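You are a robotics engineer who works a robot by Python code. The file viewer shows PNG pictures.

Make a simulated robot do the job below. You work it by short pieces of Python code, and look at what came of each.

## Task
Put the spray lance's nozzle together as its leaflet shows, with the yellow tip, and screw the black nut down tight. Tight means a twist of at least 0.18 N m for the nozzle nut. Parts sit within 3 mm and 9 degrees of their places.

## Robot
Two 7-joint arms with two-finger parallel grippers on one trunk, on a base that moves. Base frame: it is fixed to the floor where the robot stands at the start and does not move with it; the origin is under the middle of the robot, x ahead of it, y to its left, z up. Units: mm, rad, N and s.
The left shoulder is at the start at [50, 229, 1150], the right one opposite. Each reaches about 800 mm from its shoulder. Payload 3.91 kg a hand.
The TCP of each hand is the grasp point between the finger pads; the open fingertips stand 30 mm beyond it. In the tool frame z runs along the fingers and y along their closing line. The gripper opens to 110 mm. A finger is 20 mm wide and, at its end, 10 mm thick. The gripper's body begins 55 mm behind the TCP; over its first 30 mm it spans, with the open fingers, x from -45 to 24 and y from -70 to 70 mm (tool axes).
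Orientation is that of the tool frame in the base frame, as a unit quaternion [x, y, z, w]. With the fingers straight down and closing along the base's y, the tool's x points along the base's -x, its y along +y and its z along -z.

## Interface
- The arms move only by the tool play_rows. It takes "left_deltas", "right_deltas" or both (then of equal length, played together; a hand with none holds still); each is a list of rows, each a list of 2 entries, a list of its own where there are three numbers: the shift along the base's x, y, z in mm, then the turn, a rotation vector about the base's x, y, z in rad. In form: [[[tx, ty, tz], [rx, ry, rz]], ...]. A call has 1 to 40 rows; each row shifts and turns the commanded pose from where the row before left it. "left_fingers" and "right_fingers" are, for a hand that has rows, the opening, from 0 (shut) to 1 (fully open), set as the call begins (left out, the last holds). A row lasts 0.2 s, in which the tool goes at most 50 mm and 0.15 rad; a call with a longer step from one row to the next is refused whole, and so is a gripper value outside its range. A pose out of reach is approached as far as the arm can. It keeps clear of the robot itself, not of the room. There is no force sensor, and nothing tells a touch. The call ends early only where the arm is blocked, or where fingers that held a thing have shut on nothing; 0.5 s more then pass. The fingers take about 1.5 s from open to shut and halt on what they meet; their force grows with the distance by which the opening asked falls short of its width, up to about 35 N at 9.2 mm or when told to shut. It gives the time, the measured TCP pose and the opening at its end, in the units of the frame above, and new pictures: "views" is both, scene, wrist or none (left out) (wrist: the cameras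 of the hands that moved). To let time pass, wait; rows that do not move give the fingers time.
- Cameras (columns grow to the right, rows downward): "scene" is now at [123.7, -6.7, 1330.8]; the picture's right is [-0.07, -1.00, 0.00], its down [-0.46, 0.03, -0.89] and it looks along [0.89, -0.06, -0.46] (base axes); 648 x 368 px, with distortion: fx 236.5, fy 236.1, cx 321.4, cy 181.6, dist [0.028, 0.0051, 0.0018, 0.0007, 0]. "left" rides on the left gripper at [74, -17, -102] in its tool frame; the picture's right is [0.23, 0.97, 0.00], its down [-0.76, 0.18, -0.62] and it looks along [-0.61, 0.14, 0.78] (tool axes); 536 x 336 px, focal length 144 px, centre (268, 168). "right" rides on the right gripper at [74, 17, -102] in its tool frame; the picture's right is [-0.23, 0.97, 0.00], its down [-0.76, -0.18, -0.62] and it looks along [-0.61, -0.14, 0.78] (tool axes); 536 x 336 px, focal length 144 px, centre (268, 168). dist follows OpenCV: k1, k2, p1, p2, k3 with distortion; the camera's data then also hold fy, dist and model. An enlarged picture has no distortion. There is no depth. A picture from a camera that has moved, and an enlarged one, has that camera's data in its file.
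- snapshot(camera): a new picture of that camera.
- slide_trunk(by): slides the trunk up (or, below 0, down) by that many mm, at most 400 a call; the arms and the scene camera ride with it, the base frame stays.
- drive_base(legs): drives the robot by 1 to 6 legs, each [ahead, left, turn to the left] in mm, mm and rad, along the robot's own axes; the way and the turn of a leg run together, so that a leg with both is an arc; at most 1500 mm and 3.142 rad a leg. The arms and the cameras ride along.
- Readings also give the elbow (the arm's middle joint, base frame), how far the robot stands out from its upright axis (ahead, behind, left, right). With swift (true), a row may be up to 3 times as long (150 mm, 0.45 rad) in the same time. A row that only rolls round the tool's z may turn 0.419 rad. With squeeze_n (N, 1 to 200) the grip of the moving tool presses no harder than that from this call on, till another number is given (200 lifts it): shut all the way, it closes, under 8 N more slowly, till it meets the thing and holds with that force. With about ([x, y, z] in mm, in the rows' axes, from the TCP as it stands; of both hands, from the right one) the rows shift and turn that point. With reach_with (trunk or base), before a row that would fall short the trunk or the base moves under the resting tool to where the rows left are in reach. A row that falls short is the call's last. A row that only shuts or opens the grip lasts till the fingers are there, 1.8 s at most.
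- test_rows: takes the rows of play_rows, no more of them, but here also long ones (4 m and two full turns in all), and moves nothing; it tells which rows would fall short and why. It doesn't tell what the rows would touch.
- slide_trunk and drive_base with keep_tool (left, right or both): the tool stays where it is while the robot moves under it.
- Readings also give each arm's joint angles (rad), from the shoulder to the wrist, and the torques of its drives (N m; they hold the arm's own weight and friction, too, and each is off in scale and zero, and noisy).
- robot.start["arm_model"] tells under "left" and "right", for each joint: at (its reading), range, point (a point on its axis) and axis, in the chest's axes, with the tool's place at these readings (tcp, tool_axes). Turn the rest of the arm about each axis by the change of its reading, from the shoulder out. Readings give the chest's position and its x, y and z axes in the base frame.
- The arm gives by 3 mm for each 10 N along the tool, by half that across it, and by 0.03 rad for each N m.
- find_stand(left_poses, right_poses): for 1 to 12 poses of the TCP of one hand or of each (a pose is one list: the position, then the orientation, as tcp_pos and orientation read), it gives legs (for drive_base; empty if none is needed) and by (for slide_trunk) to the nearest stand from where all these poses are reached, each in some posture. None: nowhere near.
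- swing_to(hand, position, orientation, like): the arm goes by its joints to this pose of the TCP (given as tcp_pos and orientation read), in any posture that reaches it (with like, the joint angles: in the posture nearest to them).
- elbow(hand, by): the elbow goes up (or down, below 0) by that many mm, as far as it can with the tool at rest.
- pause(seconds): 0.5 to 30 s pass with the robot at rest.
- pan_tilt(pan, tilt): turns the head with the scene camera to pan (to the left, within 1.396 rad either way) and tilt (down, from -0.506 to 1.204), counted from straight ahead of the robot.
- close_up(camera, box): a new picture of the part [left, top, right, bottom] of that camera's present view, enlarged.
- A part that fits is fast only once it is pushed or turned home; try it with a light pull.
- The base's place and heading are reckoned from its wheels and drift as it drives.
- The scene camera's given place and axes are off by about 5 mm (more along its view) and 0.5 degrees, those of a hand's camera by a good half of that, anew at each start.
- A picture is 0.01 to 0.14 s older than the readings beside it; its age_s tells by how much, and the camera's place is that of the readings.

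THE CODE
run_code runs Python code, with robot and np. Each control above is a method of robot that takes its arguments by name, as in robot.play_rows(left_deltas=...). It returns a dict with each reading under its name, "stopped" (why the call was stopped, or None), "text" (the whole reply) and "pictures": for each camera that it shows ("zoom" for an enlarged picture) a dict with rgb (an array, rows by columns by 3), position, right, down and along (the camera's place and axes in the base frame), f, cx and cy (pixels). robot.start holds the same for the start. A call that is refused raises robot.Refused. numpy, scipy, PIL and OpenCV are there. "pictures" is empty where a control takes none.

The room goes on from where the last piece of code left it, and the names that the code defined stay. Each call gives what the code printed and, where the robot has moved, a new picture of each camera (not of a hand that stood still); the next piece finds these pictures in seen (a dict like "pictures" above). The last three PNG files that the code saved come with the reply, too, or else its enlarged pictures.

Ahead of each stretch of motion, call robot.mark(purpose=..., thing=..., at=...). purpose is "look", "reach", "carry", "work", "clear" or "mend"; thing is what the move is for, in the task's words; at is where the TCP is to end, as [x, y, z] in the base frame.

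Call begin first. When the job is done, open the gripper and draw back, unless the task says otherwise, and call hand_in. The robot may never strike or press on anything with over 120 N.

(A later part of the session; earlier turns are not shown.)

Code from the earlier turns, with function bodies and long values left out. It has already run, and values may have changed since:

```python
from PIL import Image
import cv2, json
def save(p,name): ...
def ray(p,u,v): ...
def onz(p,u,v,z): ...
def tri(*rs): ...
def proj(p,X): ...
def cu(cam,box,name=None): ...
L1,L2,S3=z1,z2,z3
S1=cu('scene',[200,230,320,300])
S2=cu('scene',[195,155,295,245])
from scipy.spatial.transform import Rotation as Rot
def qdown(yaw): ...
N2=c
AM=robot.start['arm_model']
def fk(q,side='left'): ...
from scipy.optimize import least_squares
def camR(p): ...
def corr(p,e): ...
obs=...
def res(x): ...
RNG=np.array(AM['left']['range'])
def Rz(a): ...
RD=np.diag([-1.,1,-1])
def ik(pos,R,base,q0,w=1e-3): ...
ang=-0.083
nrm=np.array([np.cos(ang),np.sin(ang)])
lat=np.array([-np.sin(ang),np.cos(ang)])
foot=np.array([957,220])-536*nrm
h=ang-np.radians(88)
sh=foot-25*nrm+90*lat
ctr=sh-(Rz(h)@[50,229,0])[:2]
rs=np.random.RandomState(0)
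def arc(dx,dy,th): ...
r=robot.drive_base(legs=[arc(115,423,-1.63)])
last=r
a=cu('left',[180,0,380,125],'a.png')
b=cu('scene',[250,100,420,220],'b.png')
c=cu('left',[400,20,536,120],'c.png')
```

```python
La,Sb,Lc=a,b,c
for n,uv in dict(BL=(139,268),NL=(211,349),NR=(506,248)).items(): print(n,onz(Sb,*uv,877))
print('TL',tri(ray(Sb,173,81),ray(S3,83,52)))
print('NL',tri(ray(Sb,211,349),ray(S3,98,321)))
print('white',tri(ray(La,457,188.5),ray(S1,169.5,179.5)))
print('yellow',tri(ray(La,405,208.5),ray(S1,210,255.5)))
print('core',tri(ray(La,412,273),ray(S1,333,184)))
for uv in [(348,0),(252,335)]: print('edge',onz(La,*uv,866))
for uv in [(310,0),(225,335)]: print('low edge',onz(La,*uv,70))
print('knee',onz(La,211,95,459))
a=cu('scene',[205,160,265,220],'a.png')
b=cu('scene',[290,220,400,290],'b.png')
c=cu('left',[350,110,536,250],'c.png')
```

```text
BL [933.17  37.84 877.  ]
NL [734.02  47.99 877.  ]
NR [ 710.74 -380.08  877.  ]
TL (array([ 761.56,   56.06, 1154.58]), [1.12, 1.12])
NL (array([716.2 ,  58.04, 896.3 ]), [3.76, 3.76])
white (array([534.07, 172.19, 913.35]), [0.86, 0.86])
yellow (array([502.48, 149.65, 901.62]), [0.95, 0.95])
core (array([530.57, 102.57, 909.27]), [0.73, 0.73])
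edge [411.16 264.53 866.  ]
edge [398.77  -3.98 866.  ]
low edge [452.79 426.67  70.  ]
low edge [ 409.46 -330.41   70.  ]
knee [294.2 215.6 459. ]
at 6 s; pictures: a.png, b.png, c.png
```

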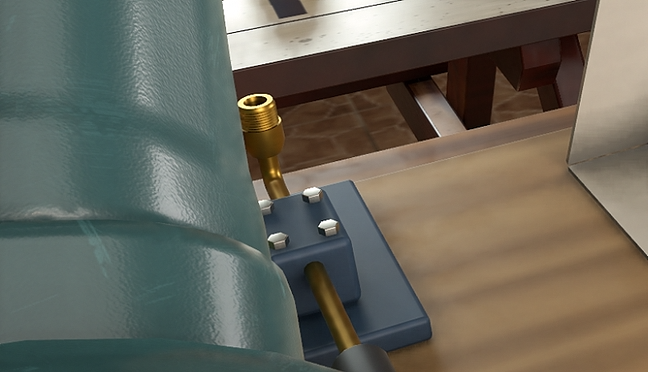

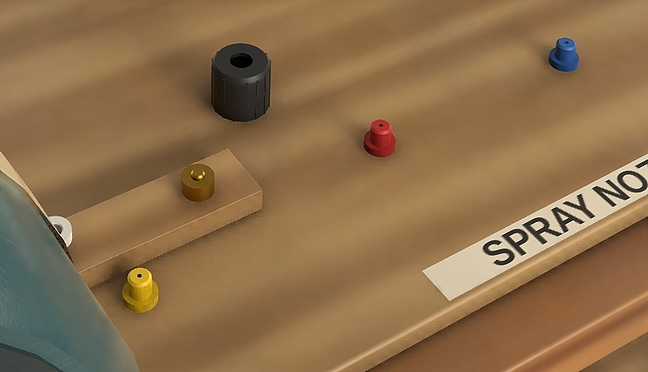

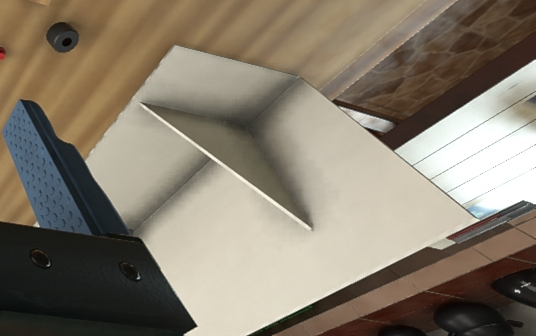

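```python
Sa2,Sb2,Lc2=a,b,c
obs['white']+=[('l2',La,457,188.5)]
obs['yellow']+=[('l2',La,405,208.5),('s2',Sb2,139.5,275.5)]
obs['core']+=[('l2',La,412.5,273),('s2',Sb2,197.5,174)]
obs['nut']+=[('l2',Lc2,65,41),('s2',Sb2,241,61)]
obs['red']+=[('s2',Sb2,381,125)]
obs['blue']+=[('s2',Sb2,566,42.5)]
obs['noz']+=[('s2',Sa2,256,101)]
obs['standNL']+=[('s2',Sb,211,349),('l2',Lc2,176,46)]
obs['standBL']=[('s2',Sb,139,268),('l2',Lc2,299,77)]
obs['standTL']=[('s',S3,83,52),('s2',Sb,173,81),('l2',Lc2,477,220)]
obs['bolt']=[('s',N2,219,236),('s2',Sa2,327,225),('l2',Lc,397,216),('s',S2,315,136)]
names=list(obs)
def odo(p,e):
    q=dict(p); R=Rz(e[2]); q['position']=R@np.array(p['position'])+[e[0],e[1],0]
    for k in('right','down','along'): q[k]=R@np.array(p[k])
    return q
x0=np.concatenate([np.zeros(15)]+[tri(*[ray(o[1],o[2],o[3]) for o in obs[n]])[0] for n in names])
def res(x):
    E={'s':x[:6],'l':x[6:12]}; r=[x[:3]/np.array([4,4,7]),x[3:6]/0.007,x[6:9]/2.5,x[9:12]/0.004,x[12:15]/np.array([15,15,0.03])]
    for i,n in enumerate(names):
        for c,p,u,v in obs[n]:
            q=corr(p,E[c[0]])
            if len(c)==1: q=odo(q,x[12:15])
            r.append((proj(q,x[15+3*i:18+3*i])-[u,v])/1.0)
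    return np.concatenate(r)
s=least_squares(res,x0,x_scale='jac'); print(np.round(s.x[:15],4).tolist(),s.cost)
cov=np.linalg.inv(s.jac.T@s.jac)
for i,n in enumerate(names): print(n,s.x[15+3*i:18+3*i],np.sqrt(np.diag(cov))[15+3*i:18+3*i])
ES=s.x[:6].copy(); EL=s.x[6:12].copy()
```

```text
[0.3456, -1.3672, 1.2238, 0.0005, -0.0089, -0.0049, 0.2351, -0.5686, 0.0614, 0.003, -0.0049, 0.0005, -6.1461, 0.2932, -0.0055] 13.586151183816005
white [532.46 173.78 911.24] [3.68 2.31 3.98]
yellow [501.2  151.09 899.25] [3.41 2.37 4.01]
core [528.72 103.6  908.05] [3.68 2.74 3.95]
nut [575.25  46.15 913.11] [4.11 3.21 3.92]
red [512.49   8.42 899.72] [3.66 3.44 4.02]
blue [ 505.01 -111.87  900.04] [3.93 4.63 4.35]
noz [928.24 217.46 975.85] [7.37 2.99 3.77]
standNL [724.88  60.7  889.84] [5.53 3.34 4.29]
bottle [1501.75  390.7   941.17] [55.48 13.41 15.38]
standBL [907.3   56.25 896.78] [11.05  4.57  6.83]
standTL [ 768.53   59.11 1153.64] [6.1  3.43 2.7 ]
bolt [840.61 211.29 942.05] [6.4  2.77 3.89]
at 6 s; pictures: none, as the robot has not moved
```

```python
def cur(r=None):
    r=r or last
    return np.array(r['left_tcp_pos'],float),Rot.from_quat(r['left_orientation'])
def yawof(R): 
    m=R.as_matrix(); return np.arctan2(m[1,0],m[0,0])
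def Rtool(az): return Rot.from_matrix(Rz(az-np.pi)@RD)   # az = azimuth of tool x, fingers down
def brief(r):
    p,R=cur(r); m=R.as_matrix()
    print('t',r['time'],'stopped',r['stopped'],'tcp',p,'az',round(np.degrees(yawof(R)),1),'z-axis',np.round(m[:,2],4).tolist(),'w',r['left_gripper_width'])
    print('  q',r['left_joint angles'],'tau',r['left_joint torques'],'elbow',r['left_elbow'],'chest',r['chest position'])
    ex={k:v for k,v in r.items() if k not in robot.start}
    if ex: print('  ',ex)
def ease(n,a=2):
    w=np.minimum(np.minimum(np.arange(1,n+1),np.arange(n,0,-1))/(a+1),1.0); return w/w.sum()
def play(rows,**kw):
    global last
    last=robot.play_rows(left_deltas=rows,**kw); brief(last); return last
p,R=cur(); dyaw=np.radians(355)-yawof(R); print(dyaw)
tgt=np.array([560,120,1201.])
rows=[[((tgt-p)*w).tolist(),[0,0,float(dyaw*w)]] for w in ease(33,1)]
print(robot.test_rows(left_deltas=rows)['text'])
```

```text
4.653410174380724
every row is in reach
at 6 s; pictures: scene
```

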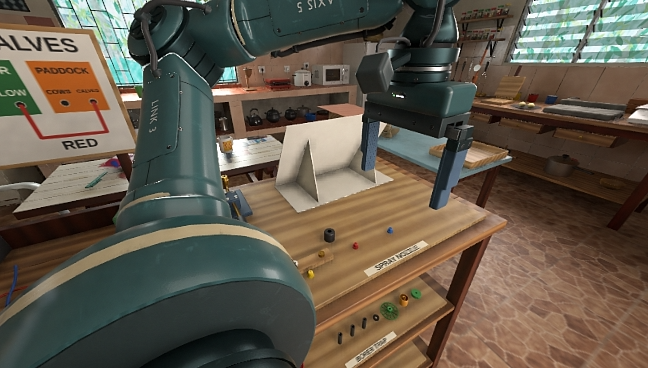

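```python
tgt=np.array([480,105,1201.])
rows=[[((tgt-p)*w).tolist(),[0,0,float(dyaw*w)]] for w in ease(33,1)]
t=robot.test_rows(left_deltas=rows)['text']; print(t)
if t.startswith('every'):
    robot.mark(purpose='look',thing='leaflet, and the gap to the table on the way',at=tgt.tolist())
    play(rows)
    a=cu('left',[0,0,300,190],'a.png')
```

```text
every row is in reach
t 13.1 stopped None tcp [ 479.3  104.4 1200.2] az -5.0 z-axis [-0.004, 0.0002, -1.0] w 110.2
  q [0.269, 2.327, 0.033, 1.913, -0.763, 1.621, 1.782] tau [3.57, 8.8, 4.08, -4.39, -0.05, -0.05, 0.01] elbow [556.3, 398.2, 1359.8] chest [101.1, 421.0, 1150.3]
   {"left joints allow a turn about the tool's z of": [5.061, -1.396]}
at 13 s; pictures: scene, left, a.png
```

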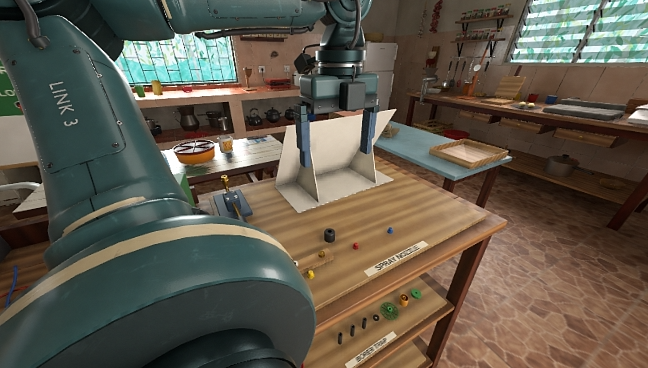

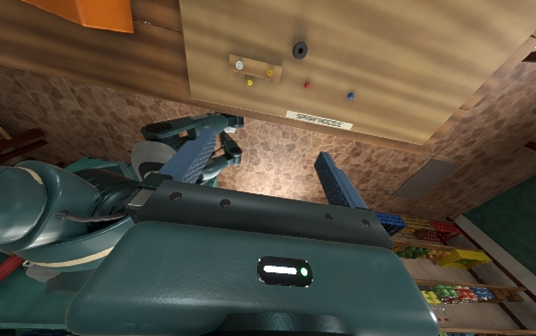

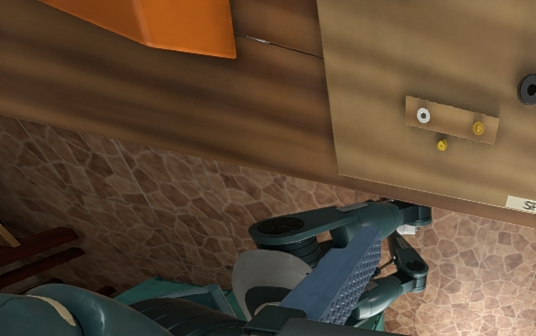

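```python
H=cu('left',[120,90,260,178],'a.png')
H2=cu('left',[215,30,325,99],'b.png')
for uv in [(285,216),(252,228),(330,207)]:
    o,d=ray(a,*uv)
    print([ (o+d*(z-o[2])/d[2]).round(0).tolist() for z in (600,700,750,800,850)])
for uv in [(0,116),(250,170),(400,203),(535,228)]: print('edge',onz(a,*uv,876))
print(tri(ray(a,424,116),ray(La,457,188.5)))
```

```text
[[211.0, 606.0, 600.0], [260.0, 536.0, 700.0], [284.0, 501.0, 750.0], [309.0, 466.0, 800.0], [333.0, 431.0, 850.0]]
[[160.0, 712.0, 600.0], [216.0, 627.0, 700.0], [244.0, 585.0, 750.0], [272.0, 542.0, 800.0], [300.0, 500.0, 850.0]]
[[255.0, 475.0, 600.0], [298.0, 424.0, 700.0], [319.0, 398.0, 750.0], [341.0, 372.0, 800.0], [362.0, 347.0, 850.0]]
edge [438.42 756.07 876.  ]
edge [414.6  443.49 876.  ]
edge [396.37 217.35 876.  ]
edge [385.87 -16.41 876.  ]
(array([525.05, 172.3 , 930.6 ]), [0.25, 0.25])
at 13 s; pictures: a.png, b.png
```

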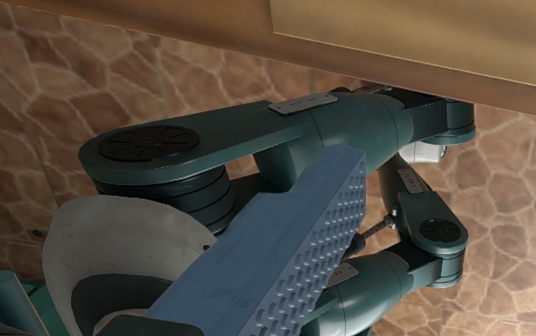

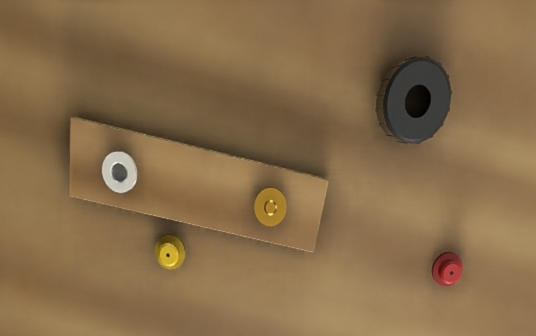

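```python
obs['white']+=[('l2',H2,119.5,171.5)]
obs['yellow']+=[('l2',H2,168,255.5)]
obs['core']+=[('l2',H2,271,208)]
obs['nut']+=[('l2',H2,417.5,101)]
obs['red']+=[('l2',H2,451.5,273)]
x0=s.x.copy()
s=least_squares(res,x0,x_scale='jac'); print(np.round(s.x[:15],4).tolist(),s.cost)
cov=np.linalg.inv(s.jac.T@s.jac)
for i,n in enumerate(names): print(n,s.x[15+3*i:18+3*i],np.sqrt(np.diag(cov))[15+3*i:18+3*i])
print(s.fun[15:])
ES=s.x[:6].copy(); EL=s.x[6:12].copy()
print({k:v for k,v in H2.items() if k!='rgb'})
p,R=cur(); print(R.inv().apply(H2['position']-p), (R.as_matrix().T@camR(H2)).round(4).tolist())
a=cu('left',[160,115,230,185],'a.png');b=cu('left',[300,140,370,210],'b.png');c=cu('scene',[285,90,395,180],'c.png')
```

```text
[0.0391, -0.852, 0.6734, -0.0002, -0.0124, -0.0066, -0.1231, -2.6548, -1.8975, 0.0049, -0.0035, -0.0027, -3.8336, 4.6199, -0.0063] 16.985779954598637
white [529.14 177.82 914.91] [0.44 0.39 2.29]
yellow [497.76 155.19 903.58] [0.4  0.35 2.27]
core [525.08 108.29 912.31] [0.42 0.38 2.27]
nut [571.9   51.69 916.74] [0.45 0.45 2.3 ]
red [509.96  14.09 903.39] [0.48 0.45 2.31]
blue [ 502.65 -105.03  904.02] [1.54 1.79 2.97]
noz [921.07 222.34 978.57] [3.16 0.96 2.86]
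standNL [719.91  66.46 893.68] [2.03 0.81 2.84]
bottle [1487.85  395.48  944.  ] [53.64 12.78 15.03]
standBL [900.57  62.69 900.28] [8.28 2.71 5.9 ]
standTL [ 762.88   64.87 1154.87] [2.42 1.06 2.48]
bolt [834.21 215.93 945.2 ] [2.32 0.82 2.75]
[ 0.22  0.12  0.38 -0.11  0.47 -0.95  0.04 -0.47 -0.33  0.03 -0.34 -0.24  0.18 -0.06 -0.13 -0.75 -0.03  0.13  0.29  0.33 -0.17 -0.31 -0.08 -0.51 -0.36  0.51
 -0.64  0.33  0.19 -0.76 -0.7  -0.34  0.38  0.22 -0.87 -0.2   0.92  0.23  0.   -0.26  0.9   0.32 -0.07  0.26 -0.44  1.54 -0.44  0.47  0.52  0.46  0.09 -0.58
  0.19 -0.07  0.13  0.12 -0.49 -0.14  0.16  0.18 -0.09  0.03  0.14  1.85  0.82 -1.1  -1.51 -0.39 -1.64 -0.46 -0.1  -0.65 -0.05  0.36 -0.41 -0.4  -0.42 -0.09
  0.26 -0.21  0.28 -0.25  0.08 -0.52 -0.03  0.01  0.34  0.32  0.48  0.28 -0.03  0.25]
{'position': array([ 555.3,  115.5, 1303. ]), 'right': array([ 0.14, -0.99, -0.  ]), 'down': array([-0.77, -0.11,  0.63]), 'along': array([-0.62, -0.09, -0.78]), 'f': 703.0, 'cx': 258.3, 'cy': 672.0, 'age_s': 0.09}
[  74.32  -17.72 -103.1 ] [[0.2276, -0.7618, -0.6066], [0.9738, 0.179, 0.1407], [0.0015, -0.6226, 0.7826]]
at 13 s; pictures: a.png, b.png, c.png
```

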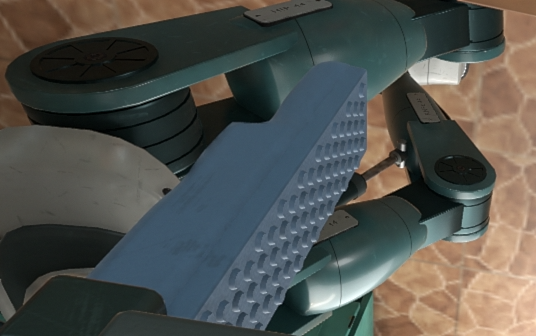

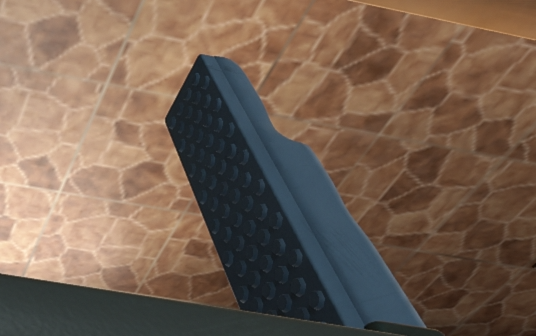

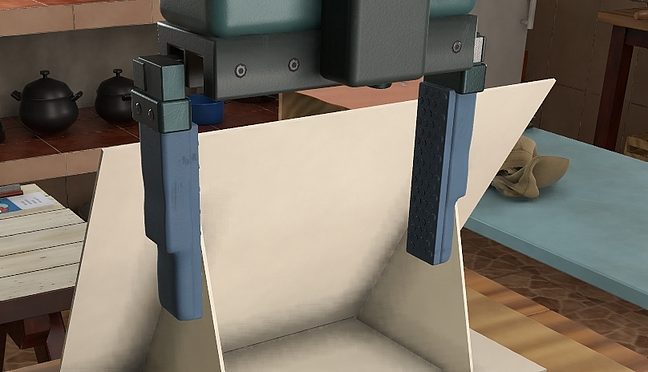

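```python
F0a,F0b,F0c,F0r=a,b,c,last
robot.mark(purpose='reach',thing='stand beside the table for the lance and its parts',at=[521,98,1200])
last=robot.drive_base(legs=[[5,42,0]]); brief(last); print(last['robot x, y, heading'])
H3=cu('left',[215,40,325,109],'b.png')
```

```text
t 14.3 stopped None tcp [ 522.8   98.9 1201.7] az -5.2 z-axis [-0.0021, -0.0019, -1.0] w 110.2
  q [0.267, 2.327, 0.035, 1.911, -0.763, 1.621, 1.78] tau [4.15, 8.48, 4.29, -3.87, -0.06, 0.03, 0.06] elbow [595.8, 391.1, 1362.2] chest [143.8, 415.6, 1150.7]
[143.5, 410.9, -1.594]
at 14 s; pictures: scene, right, left, b.png
```

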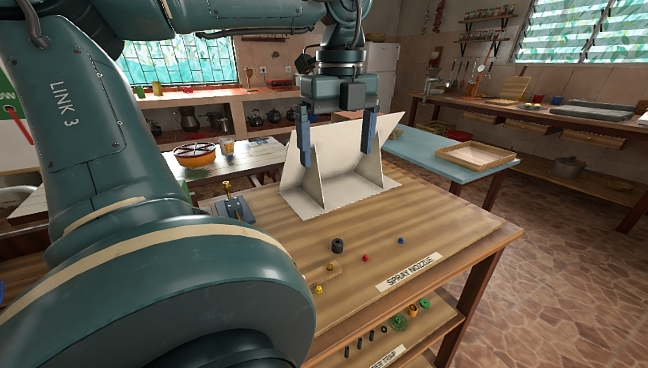

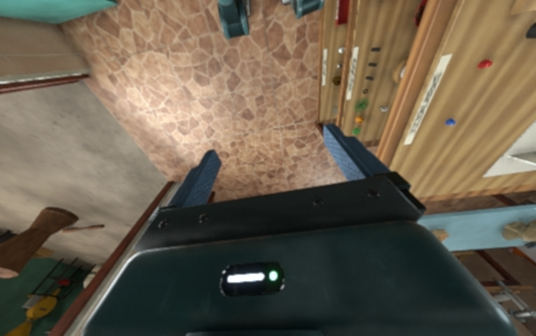

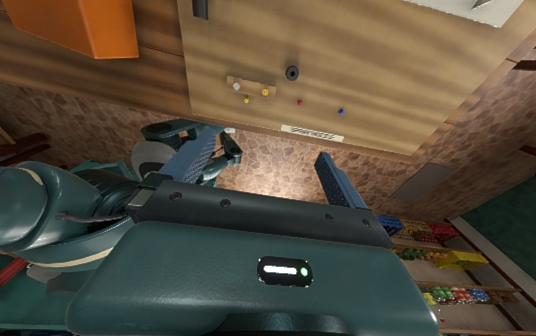

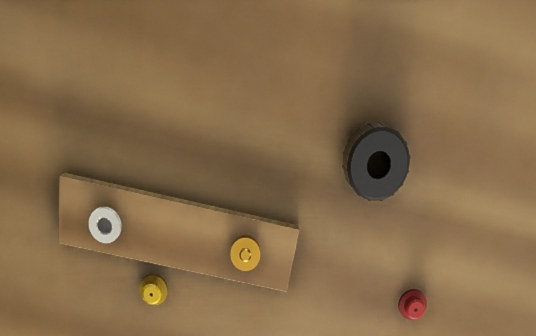

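```python
CP=np.array([74,-17,-102.]); CR=np.array([[0.2276,-0.7618,-0.6066],[0.9738,0.179,0.1407],[0.0,-0.6226,0.7826]])
mask=np.zeros((336,536),np.uint8)
cv2.fillPoly(mask,[np.array([(128,200),(150,172),(365,205),(392,225),(440,336),(60,336),(80,280)])],1)
cv2.fillPoly(mask,[np.array([(155,178),(207,126),(218,130),(216,148),(195,190)])],1)
cv2.fillPoly(mask,[np.array([(313,166),(322,150),(332,154),(368,208),(330,208)])],1)
TL=np.array([763,65,1155.]);BL=np.array([903,60,895.]);W=np.array([-25,-420,0.])
uu,vv=np.meshgrid(np.linspace(.03,.97,12),np.linspace(.03,.97,9)); G=TL+uu.reshape(-1,1)*W+vv.reshape(-1,1)*(BL-TL)
uu,vv=np.meshgrid(np.linspace(0,1,22),np.linspace(0,1,16)); G2=TL+uu.reshape(-1,1)*W+vv.reshape(-1,1)*(BL-TL)
e1=W/np.linalg.norm(W); e2=(BL-TL)/np.linalg.norm(BL-TL)
hp=np.array([[x,y,z] for x in(-45,30) for y in(-105,0,105) for z in(-55,-130)]+[[0,-65,30],[0,65,30],[100,-17,-100],[0,0,-190]])
def camat(p,Rm): 
    M=Rm@CR; return dict(position=p+Rm@CP,right=M[:,0],down=M[:,1],along=M[:,2],f=144.4,cx=268,cy=168)
def score(p,Rm,cz):
    wr=p-190*Rm[:,2]; 
    if np.linalg.norm(wr-[372,360,cz])>585: return None
    cl=np.min(np.linalg.norm((p+hp@Rm.T)[:,None]-G2[None],axis=2))
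    if cl<50 or p[2]<1060: return None
    c=camat(p,Rm); uv=proj(c,G); ok=(uv[:,0]>2)&(uv[:,0]<533)&(uv[:,1]>2)&(uv[:,1]<333)&((G-c['position'])@c['along']>0)
    ok[ok]&=mask[uv[ok,1].astype(int),uv[ok,0].astype(int)]==0
    J=np.stack([proj(c,G+e1)-uv,proj(c,G+e2)-uv],2); sv=np.linalg.svd(J,compute_uv=False)[:,1]
    if (c['position']-TL)@np.cross(e1,e2)*np.sign(np.cross(e1,e2)[0])<0: return None
    return ok.mean(),sv.min(),np.median(sv),cl
for cz in (1150,1220):
    out=[]
    for k in range(25000):
        p=rs.uniform([800,-50,1060],[1000,250,1300]); az=rs.uniform(-0.2,1.2); be=rs.uniform(-0.3,0.7)
        Rm=(Rtool(az)*Rot.from_rotvec([0,-be,0])).as_matrix(); sc=score(p,Rm,cz)
        if sc: out.append((sc[0]**4*np.sqrt(sc[1]*sc[2]),sc,p,az,be))
    out.sort(key=lambda o:-o[0])
    for o in out[:6]: print(cz,np.array(o[1]),o[2],round(o[3],2),round(o[4],2))
```

```text
1150 [ 0.99  0.24  0.36 69.93] [ 818.37  188.31 1173.29] -0.0 0.25
1150 [ 0.98  0.24  0.35 53.07] [ 806.77  165.   1204.31] -0.06 0.2
1150 [ 0.99  0.23  0.34 61.93] [ 814.92  183.54 1162.85] 0.09 0.39
1150 [ 0.99  0.23  0.33 69.31] [ 819.91  188.3  1167.46] 0.1 0.43
1150 [  1.     0.21   0.3  129.27] [ 814.43  242.66 1229.5 ] 0.01 0.26
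1150 [ 0.99  0.21  0.32 79.34] [ 824.01  197.71 1163.98] 0.1 0.36
1220 [ 0.99  0.27  0.39 53.99] [ 813.12   62.48 1222.04] -0.18 0.12
1220 [ 1.    0.26  0.36 60.74] [ 808.46  146.2  1231.31] -0.07 0.22
1220 [  1.     0.25   0.34 108.29] [ 829.99  193.27 1252.26] -0.09 0.22
1220 [  1.     0.25   0.33 123.77] [ 825.17  221.84 1248.24] -0.03 0.29
1220 [  0.97   0.27   0.38 101.89] [ 867.94  212.82 1145.94] -0.04 0.28
1220 [ 0.99  0.25  0.35 63.65] [ 827.06  149.61 1213.88] -0.1 0.17
at 14 s; pictures: none, as the robot has not moved
```

```python
print(score(np.array([825,185,1190.]),(Rtool(0)*Rot.from_rotvec([0,-0.15,0])).as_matrix(),1150))
def path_rows(pts,Rend=None,step=40,rr=35,a=2,p0=None,R0=None,rotfrac=1.0,rotvec=None):
    """polyline from the present TCP through pts with rounded corners; orientation blended on the way"""
    p,R=cur()
    if p0 is not None: p=np.array(p0,float)
    if R0 is not None: R=R0
    P=[p]+[np.array(q,float) for q in pts]; D=[P[0]]
    for i in range(1,len(P)-1):
        u=P[i-1]-P[i]; v=P[i+1]-P[i]; 
        A=P[i]+u/np.linalg.norm(u)*min(rr,np.linalg.norm(u)/2); B=P[i]+v/np.linalg.norm(v)*min(rr,np.linalg.norm(v)/2)
        D+=[(1-t)**2*A+2*t*(1-t)*P[i]+t*t*B for t in np.linspace(0,1,12)]
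    D=np.array(D+[P[-1]]); S=np.r_[0,np.cumsum(np.linalg.norm(np.diff(D,axis=0),axis=1))]
    rv=np.zeros(3) if Rend is None else (Rend*R.inv()).as_rotvec()
    if rotvec is not None: rv=np.array(rotvec,float)
    n=1
    while ease(n,a).max()*S[-1]>step or ease(n,a).max()*np.linalg.norm(rv)/rotfrac>0.145: n+=1
    c=np.r_[0,np.cumsum(ease(n,a))]
    X=np.stack([np.interp(c*S[-1],S,D[:,k]) for k in range(3)],1); cr=np.minimum(c/rotfrac,1)
    return [[(X[i+1]-X[i]).tolist(),(rv*(cr[i+1]-cr[i])).tolist()] for i in range(n)]
def go(rows,**kw):
    t=robot.test_rows(left_deltas=rows)['text']
    if not t.startswith('every row'): print('NOT PLAYED:',t); return None
    return play(rows,**kw)
robot.mark(purpose='look',thing='leaflet',at=[825,185,1190])
go(path_rows([[650,190,1205],[825,185,1190]],Rtool(0)*Rot.from_rotvec([0,-0.15,0]),rr=70))
```

```text
(np.float64(0.9907407407407407), np.float64(0.1938362147678982), np.float64(0.29810933276116536), np.float64(76.79432042799499))
t 16.9 stopped None tcp [ 825.3  186.8 1187. ] az 0.0 z-axis [-0.1516, -0.0, -0.9884] w 110.2
  q [0.304, 2.161, -0.539, 0.962, -0.901, 1.857, 0.817] tau [1.53, 14.42, 3.9, -2.94, -0.01, 0.01, 0.02] elbow [637.3, 381.8, 1310.5] chest [144.3, 415.5, 1150.5]
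   {"left joints allow a turn about the tool's z of": [3.84, -2.967]}
at 17 s; pictures: scene, left
```

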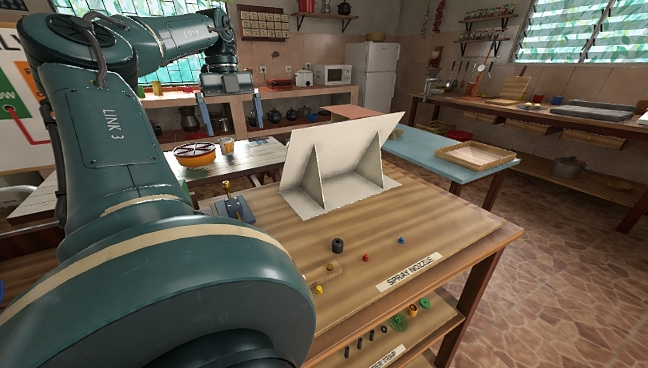

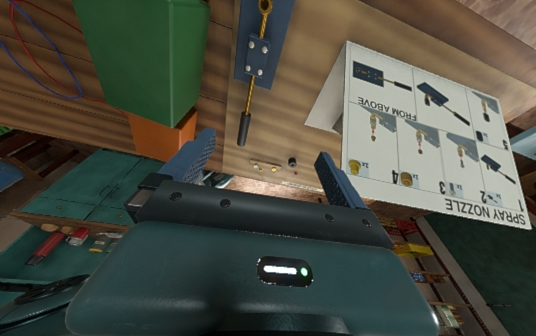

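```python
Lf=seen['left']; R1=last
tiles=[cu('left',[x,y,x+89.3,y+56]) for x in (335,395,446) for y in (35,82,129,176)]
# homography from leaflet rectangle to the left picture
src=np.float32([[0,0],[1680,0],[1680,1200],[0,1200]]); dst=np.float32([[532,229],[340,194],[347,41],[499,95]])
Hm=cv2.getPerspectiveTransform(src,dst)
gx,gy=np.meshgrid(np.arange(1680),np.arange(1200)); uv=cv2.perspectiveTransform(np.stack([gx,gy],-1).astype(np.float32),Hm)
xn=(uv[...,0]-268)/144.4; yn=(uv[...,1]-168)/144.4
out=np.zeros((1200,1680,3)); wt=np.zeros((1200,1680,1))
for t in tiles:
    mx=(xn*t['f']+t['cx']).astype(np.float32); my=(yn*t['f']+t['cy']).astype(np.float32)
    w=np.clip(np.minimum(np.minimum(mx,535-mx),np.minimum(my,335-my)),0,None)[...,None]**3
    out+=w*cv2.remap(t['rgb'],mx,my,cv2.INTER_CUBIC); wt+=w
leaf=(out/np.maximum(wt,1e-6)).astype(np.uint8); Image.fromarray(leaf).save('leaf.png')
NZ1=cu('left',[225,0,314.3,56],'nz.png'); NS1=cu('scene',[180,165,288,226],'ns.png'); PT1=cu('left',[240,135,329.3,191]); PS1=cu('scene',[290,235,398,296])
```

```text
at 17 s; pictures: leaf.png, nz.png, ns.png
```

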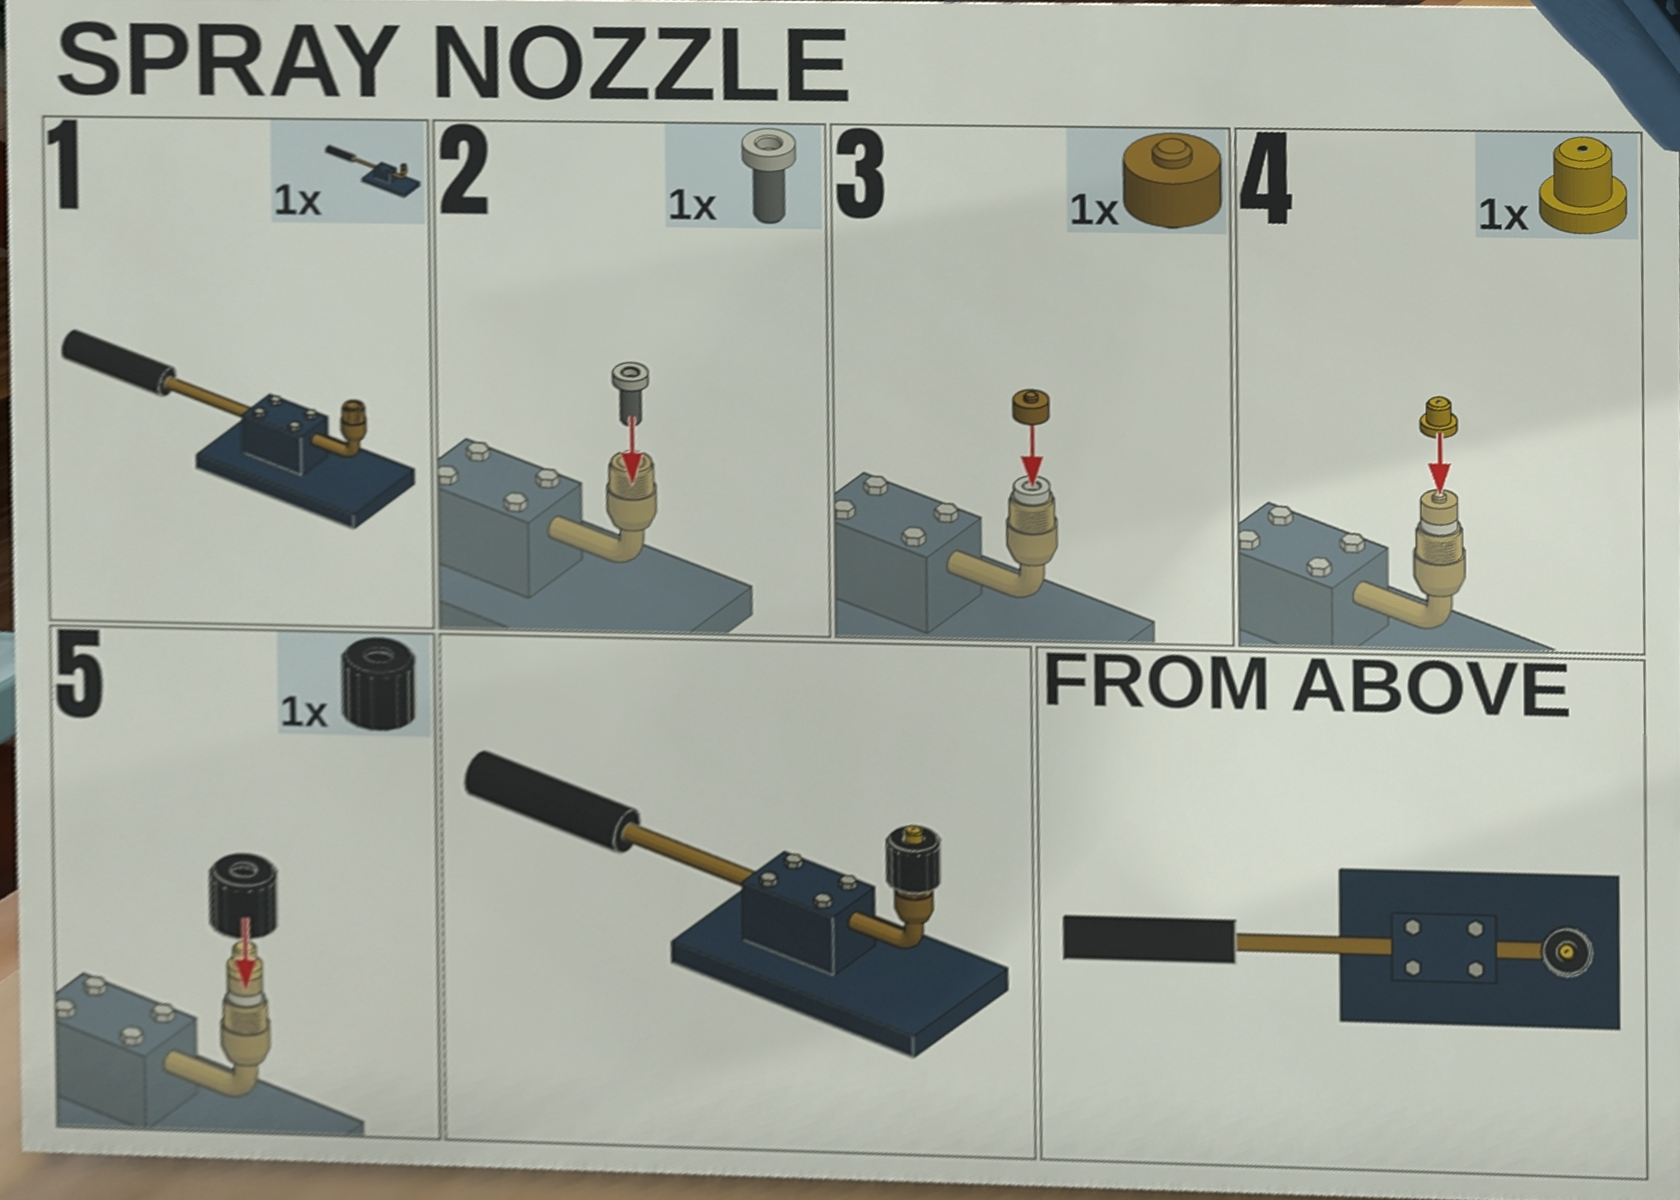

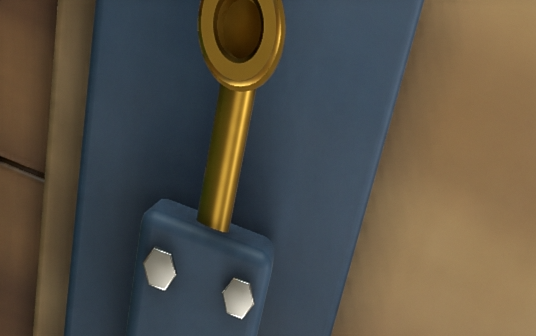

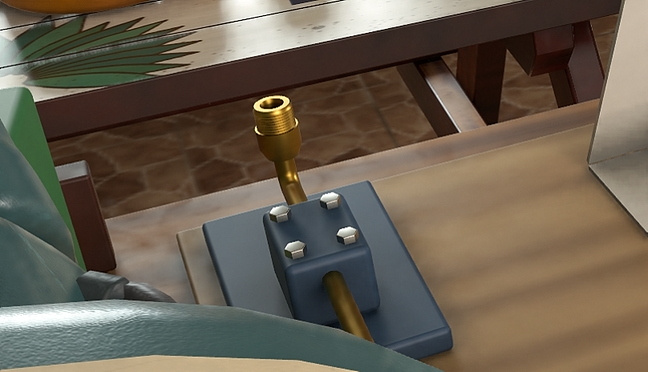

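```python
crop=np.concatenate([leaf[120:640,560:830],leaf[120:640,960:1230],leaf[120:640,1375:1645],leaf[620:1140,170:440],leaf[620:1140,800:1030]],1)
Image.fromarray(crop).resize((int(crop.shape[1]*1.5),int(crop.shape[0]*1.5)),Image.BICUBIC).save('a.png')
def up(p,name,k=2): Image.fromarray(p['rgb']).resize((p['rgb'].shape[1]*k,p['rgb'].shape[0]*k),Image.BICUBIC).save(name)
up(PT1,'b.png');up(PS1,'c.png')
print({k:v for k,v in NZ1.items() if k!='rgb'});print({k:v for k,v in NS1.items() if k!='rgb'})
p,R=cur(); print(R.inv().apply(NZ1['position']-p), (R.as_matrix().T@camR(NZ1)).round(4).tolist())
```

```text
{'position': array([ 912.7,  203.2, 1279.1]), 'right': array([ 0.22, -0.97, -0.03]), 'down': array([-0.66, -0.18,  0.73]), 'along': array([-0.72, -0.14, -0.68]), 'f': 866.2, 'cx': 258.1, 'cy': 1008.0, 'age_s': 0.08}
{'position': array([ 220.8,  332.1, 1329.2]), 'right': array([-0.56, -0.83,  0.  ]), 'down': array([-0.39,  0.27, -0.88]), 'along': array([ 0.73, -0.5 , -0.48]), 'f': 1435.1, 'cx': 850.1, 'cy': 101.8, 'age_s': 0.099}
[  72.43  -16.4  -104.28] [[0.2263, -0.7618, -0.6071], [0.9741, 0.1773, 0.1406], [0.0005, -0.6231, 0.7822]]
at 17 s; pictures: a.png, b.png, c.png
```

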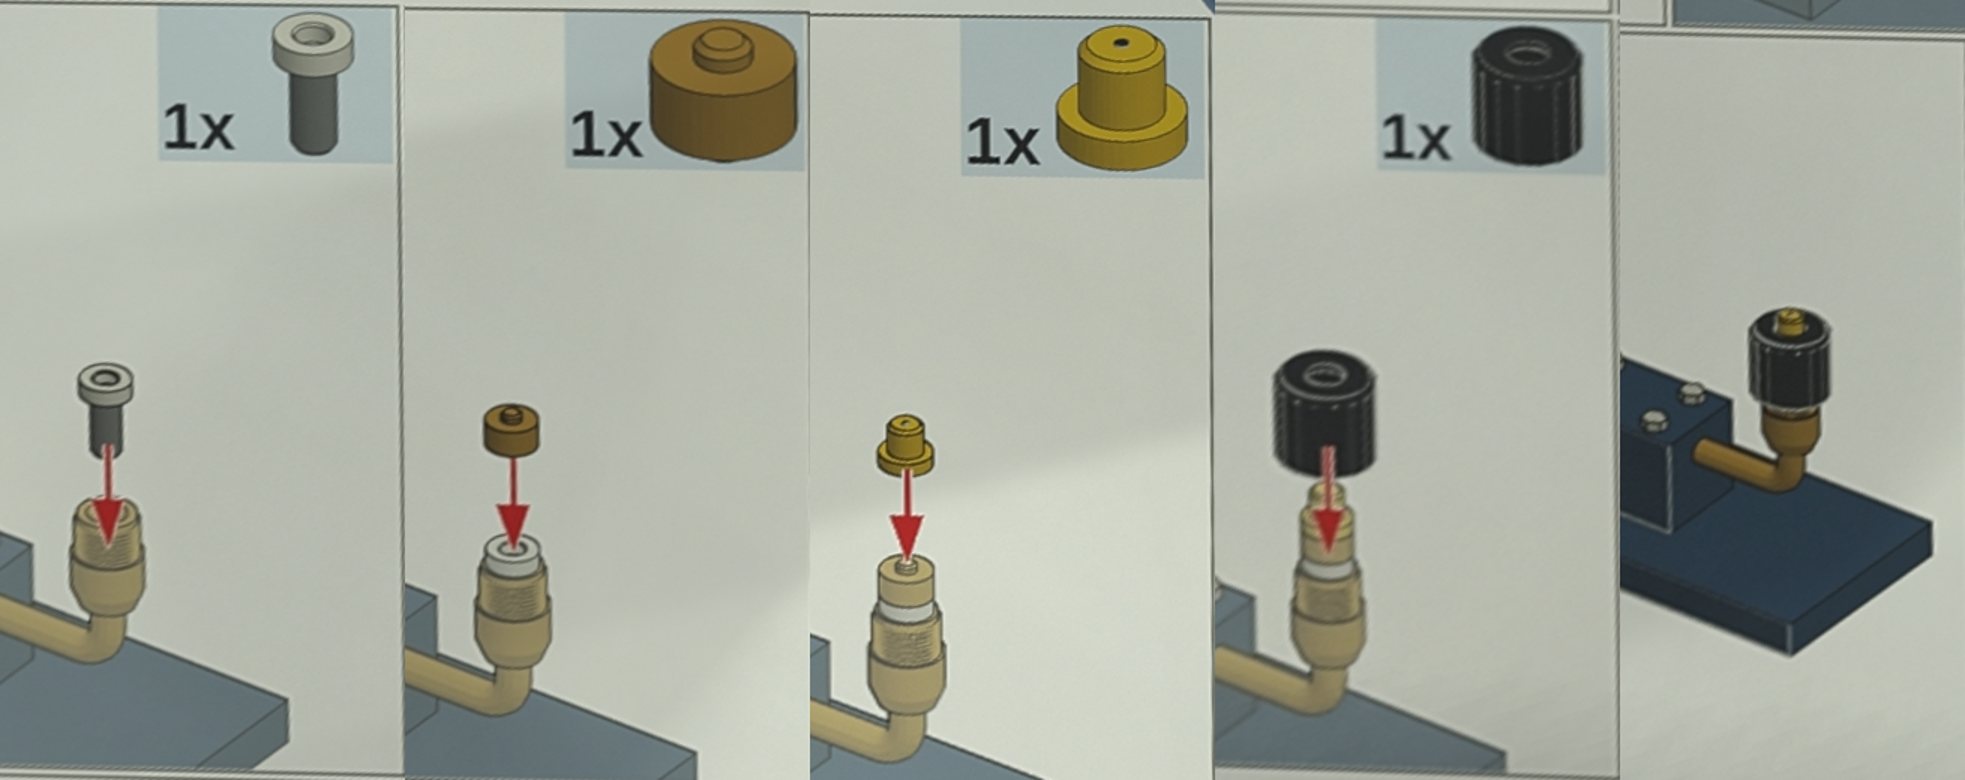

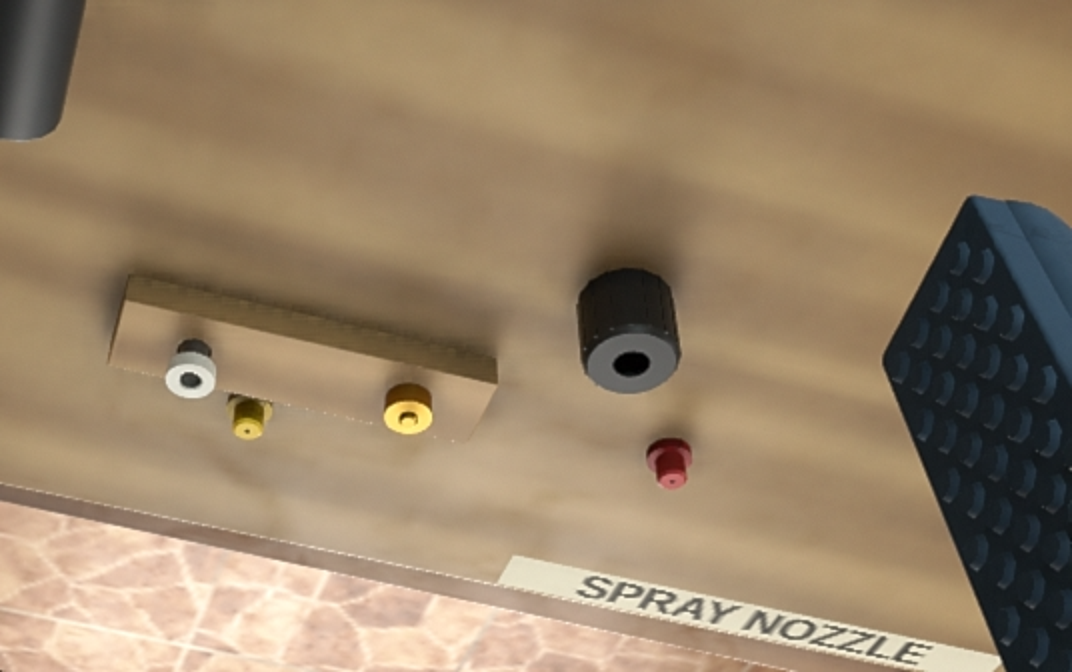

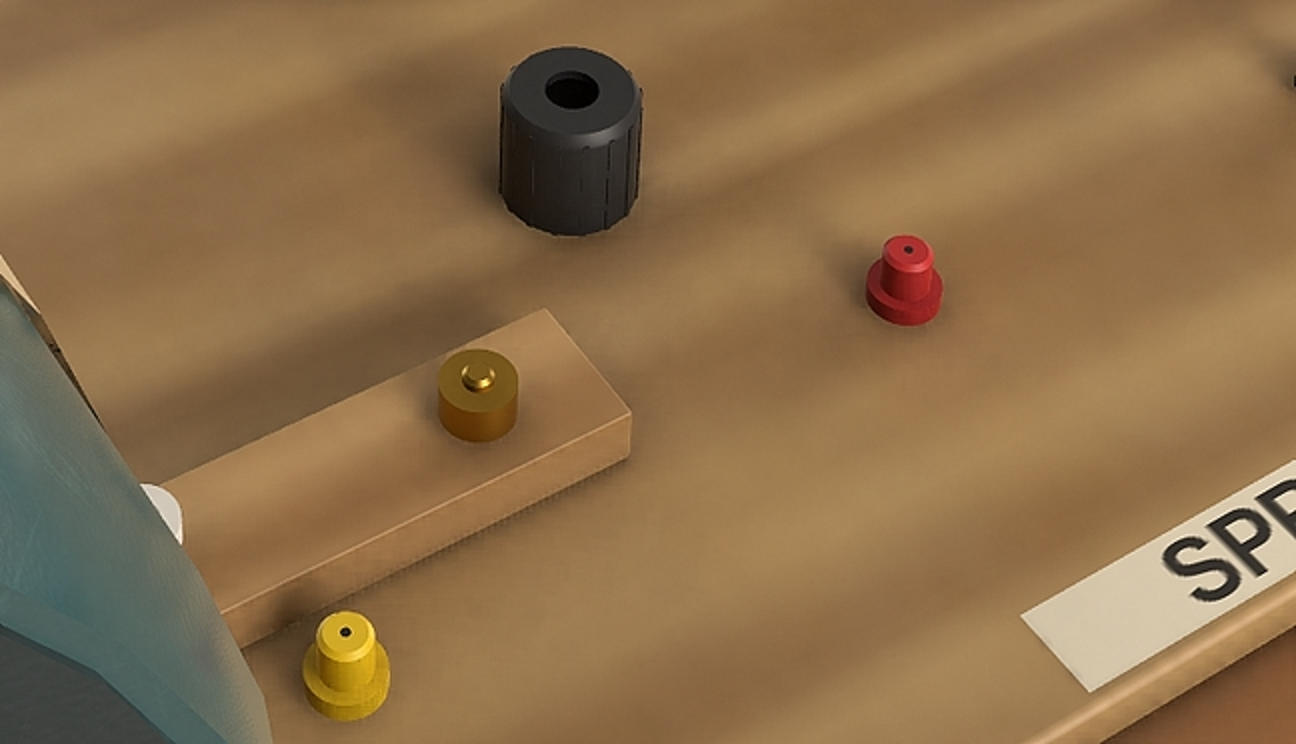

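```python
def h(u,v): return ((u+.5)/2-.5,(v+.5)/2-.5)
obs['white']+=[('l3',H3,105,225.5),('l3',PT1,*h(190.5,379))]
obs['yellow']+=[('l3',H3,151,294.5),('l3',PT1,*h(248,431)),('s3',PS1,*h(345,632))]
obs['core']+=[('l3',H3,245.5,256),('l3',PT1,*h(408,420)),('s3',PS1,*h(478,372.5))]
obs['nut']+=[('l3',H3,378.5,164.5),('l3',PT1,*h(631,363)),('s3',PS1,*h(572,90))]
obs['red']+=[('l3',H3,415,308.5),('l3',PT1,*h(673,481)),('s3',PS1,*h(908.5,250))]
obs['noz']+=[('l3',NZ1,239,26),('s3',NS1,270.5,102.5)]
obs['bolt']+=[('l3',NZ1,238,298),('s3',NS1,346,233)]
def mkres(obs,names):
    def res(x):
        E={'s':x[:6],'l':x[6:12]}; r=[x[:3]/np.array([4,4,7]),x[3:6]/0.007,x[6:9]/2.5,x[9:12]/0.004,x[12:15]/np.array([15,15,0.03]),x[15:18]/np.array([5,5,0.01])]
        for i,n in enumerate(names):
            for c,p,u,v in obs[n]:
                q=corr(p,E[c[0]])
                if len(c)==1: q=odo(q,x[12:15])
                elif c[1]=='2': q=odo(q,x[15:18])
                r.append((proj(q,x[18+3*i:21+3*i])-[u,v])/0.7)
        return np.concatenate(r)
    return res
def BA():
    global ES,EL,PTS,s
    names=list(obs)
    x0=np.concatenate([np.zeros(18)]+[tri(*[ray(o[1],o[2],o[3]) for o in obs[n]])[0] for n in names])
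    s=least_squares(mkres(obs,names),x0,x_scale='jac'); print(np.round(s.x[:18],4).tolist(),s.cost)
    sd=np.sqrt(np.diag(np.linalg.inv(s.jac.T@s.jac))); k=18; PTS={}
    for i,n in enumerate(names):
        PTS[n]=s.x[18+3*i:21+3*i]; m=2*len(obs[n]); print(n,PTS[n],sd[18+3*i:21+3*i],'maxres',round(np.abs(s.fun[k:k+m]).max(),1)); k+=m
    ES=s.x[:6].copy(); EL=s.x[6:12].copy(); print('sd',np.round(sd[:12],4).tolist())
BA()
```

```text
[1.6497, -2.3936, 7.5504, -0.0161, -0.0135, -0.0032, 2.3057, -5.7978, 5.8455, 0.0081, -0.0094, -0.001, -4.9359, 10.8203, -0.0182, 1.2481, 0.8672, -0.0009] 584.6920395363236
white [530.01 177.22 907.41] [0.24 0.2  1.84] maxres 2.9
yellow [498.66 155.   896.  ] [0.23 0.19 1.84] maxres 2.1
core [525.72 107.89 904.46] [0.23 0.2  1.84] maxres 2.2
nut [572.27  50.97 907.91] [0.24 0.22 1.84] maxres 4.3
red [510.15  13.85 894.27] [0.25 0.24 1.87] maxres 3.0
blue [ 503.31 -106.41  892.9 ] [1.04 1.27 2.32] maxres 4.1
noz [919.74 219.42 968.21] [0.42 0.3  1.8 ] maxres 8.9
standNL [725.76  63.2  879.55] [1.4  0.36 2.11] maxres 2.1
bottle [1498.25  384.52  920.67] [35.26  7.76 10.39] maxres 0.8
standBL [920.35  55.51 876.18] [6.14 1.9  4.35] maxres 1.1
standTL [ 770.15   60.53 1142.94] [1.62 0.52 1.98] maxres 1.6
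bolt [863.39 213.55 917.92] [0.39 0.29 1.76] maxres 11.0
sd [0.3645, 1.7199, 0.9785, 0.0015, 0.0006, 0.0003, 0.5111, 1.0834, 1.5991, 0.0015, 0.001, 0.0008]
at 17 s; pictures: none, as the robot has not moved
```

```python
obs['bolt']=[o for o in obs['bolt'] if o[1] is not NZ1]
obs['boltFR']=[('l3',NZ1,238,298),('s3',NS1,330,197.5)]
obs['boltFL']=[('l3',NZ1,159.5,269),('s3',NS1,279,211)]
BA()
for nm,im,uvs in [('rack',PS1,[h(546,309),h(631,412)])]:
    pass
cS=corr(PS1,ES); cH=corr(H3,EL); cT=corr(PT1,EL)
print('rack FR top',tri(ray(cS,*h(546,309)),ray(cH,298,229),ray(cT,*h(498,384))))
print('rack NR top',tri(ray(cS,*h(631,412)),ray(cH,287,292)))
print('rack NR bot',tri(ray(cS,*h(629,456)),(tri(ray(cS,*h(631,412)),ray(cH,287,292))[0],np.array([0,0,1.]))))
```

```text
[-1.2109, -2.7872, 1.3712, -0.0028, -0.0089, -0.0057, 1.6539, -2.6017, -2.3592, 0.0032, -0.0078, -0.0008, -3.5298, 4.6641, -0.0061, 1.1817, 0.0183, 0.0005] 81.5024563217189
white [530.3  177.42 915.08] [0.24 0.2  1.85] maxres 1.6
yellow [498.83 154.83 903.76] [0.23 0.19 1.85] maxres 2.1
core [526.04 107.76 912.5 ] [0.23 0.2  1.85] maxres 2.0
nut [572.84  51.01 916.77] [0.24 0.22 1.85] maxres 2.6
red [510.71  13.57 903.38] [0.25 0.24 1.88] maxres 3.1
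blue [ 502.93 -105.48  904.5 ] [1.04 1.25 2.3 ] maxres 1.3
noz [921.65 220.7  978.83] [0.42 0.31 1.82] maxres 2.0
standNL [721.42  65.18 893.4 ] [1.35 0.35 2.12] maxres 2.5
bottle [1491.92  392.4   942.43] [37.19  8.58 10.5 ] maxres 1.5
standBL [904.62  60.1  897.98] [5.75 1.8  4.1 ] maxres 0.8
standTL [ 764.6    63.88 1154.77] [1.59 0.52 2.  ] maxres 0.8
bolt [835.21 214.45 945.23] [0.92 0.31 1.93] maxres 1.0
boltFR [869.28 211.9  946.35] [0.41 0.3  1.79] maxres 0.1
boltFL [870.62 235.98 946.35] [0.41 0.3  1.78] maxres 1.1
sd [0.3713, 1.7154, 0.9911, 0.0015, 0.0006, 0.0004, 0.5252, 1.0802, 1.6093, 0.0015, 0.001, 0.0009]
rack FR top (array([539.39,  82.22, 901.95]), [0.76, 1.24, 0.57])
rack NR top (array([509.77,  83.82, 902.22]), [0.3, 0.3])
rack NR bot (array([509.63,  83.67, 890.46]), [0.21, 0.21])
at 17 s; pictures: none, as the robot has not moved
```

```python
AZ=np.radians(-4)
robot.mark(purpose='reach',thing='strainer',at=[530,177,941])
go(path_rows([[700,195,1170],[530,177,1030],[530,177,966]],Rtool(AZ),rr=70),left_fingers=32/110)
A=cu('left',[223,95,312.3,151]); up(A,'a.png'); B=cu('scene',[280,225,388,286]); up(B,'b.png')
```

```text
t 19.9 stopped None tcp [529.  177.2 967.5] az -4.0 z-axis [-0.0019, 0.0021, -1.0] w 31.8
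  q [0.527, 2.164, -0.798, 2.463, -1.363, 1.073, 1.991] tau [1.99, 8.38, 3.85, -1.06, 0.05, 0.1, 0.02] elbow [633.9, 421.5, 1297.3] chest [143.8, 414.4, 1151.0]
   {"left joints allow a turn about the tool's z of": [5.061, -1.222]}
at 20 s; pictures: scene, left, a.png, b.png
```

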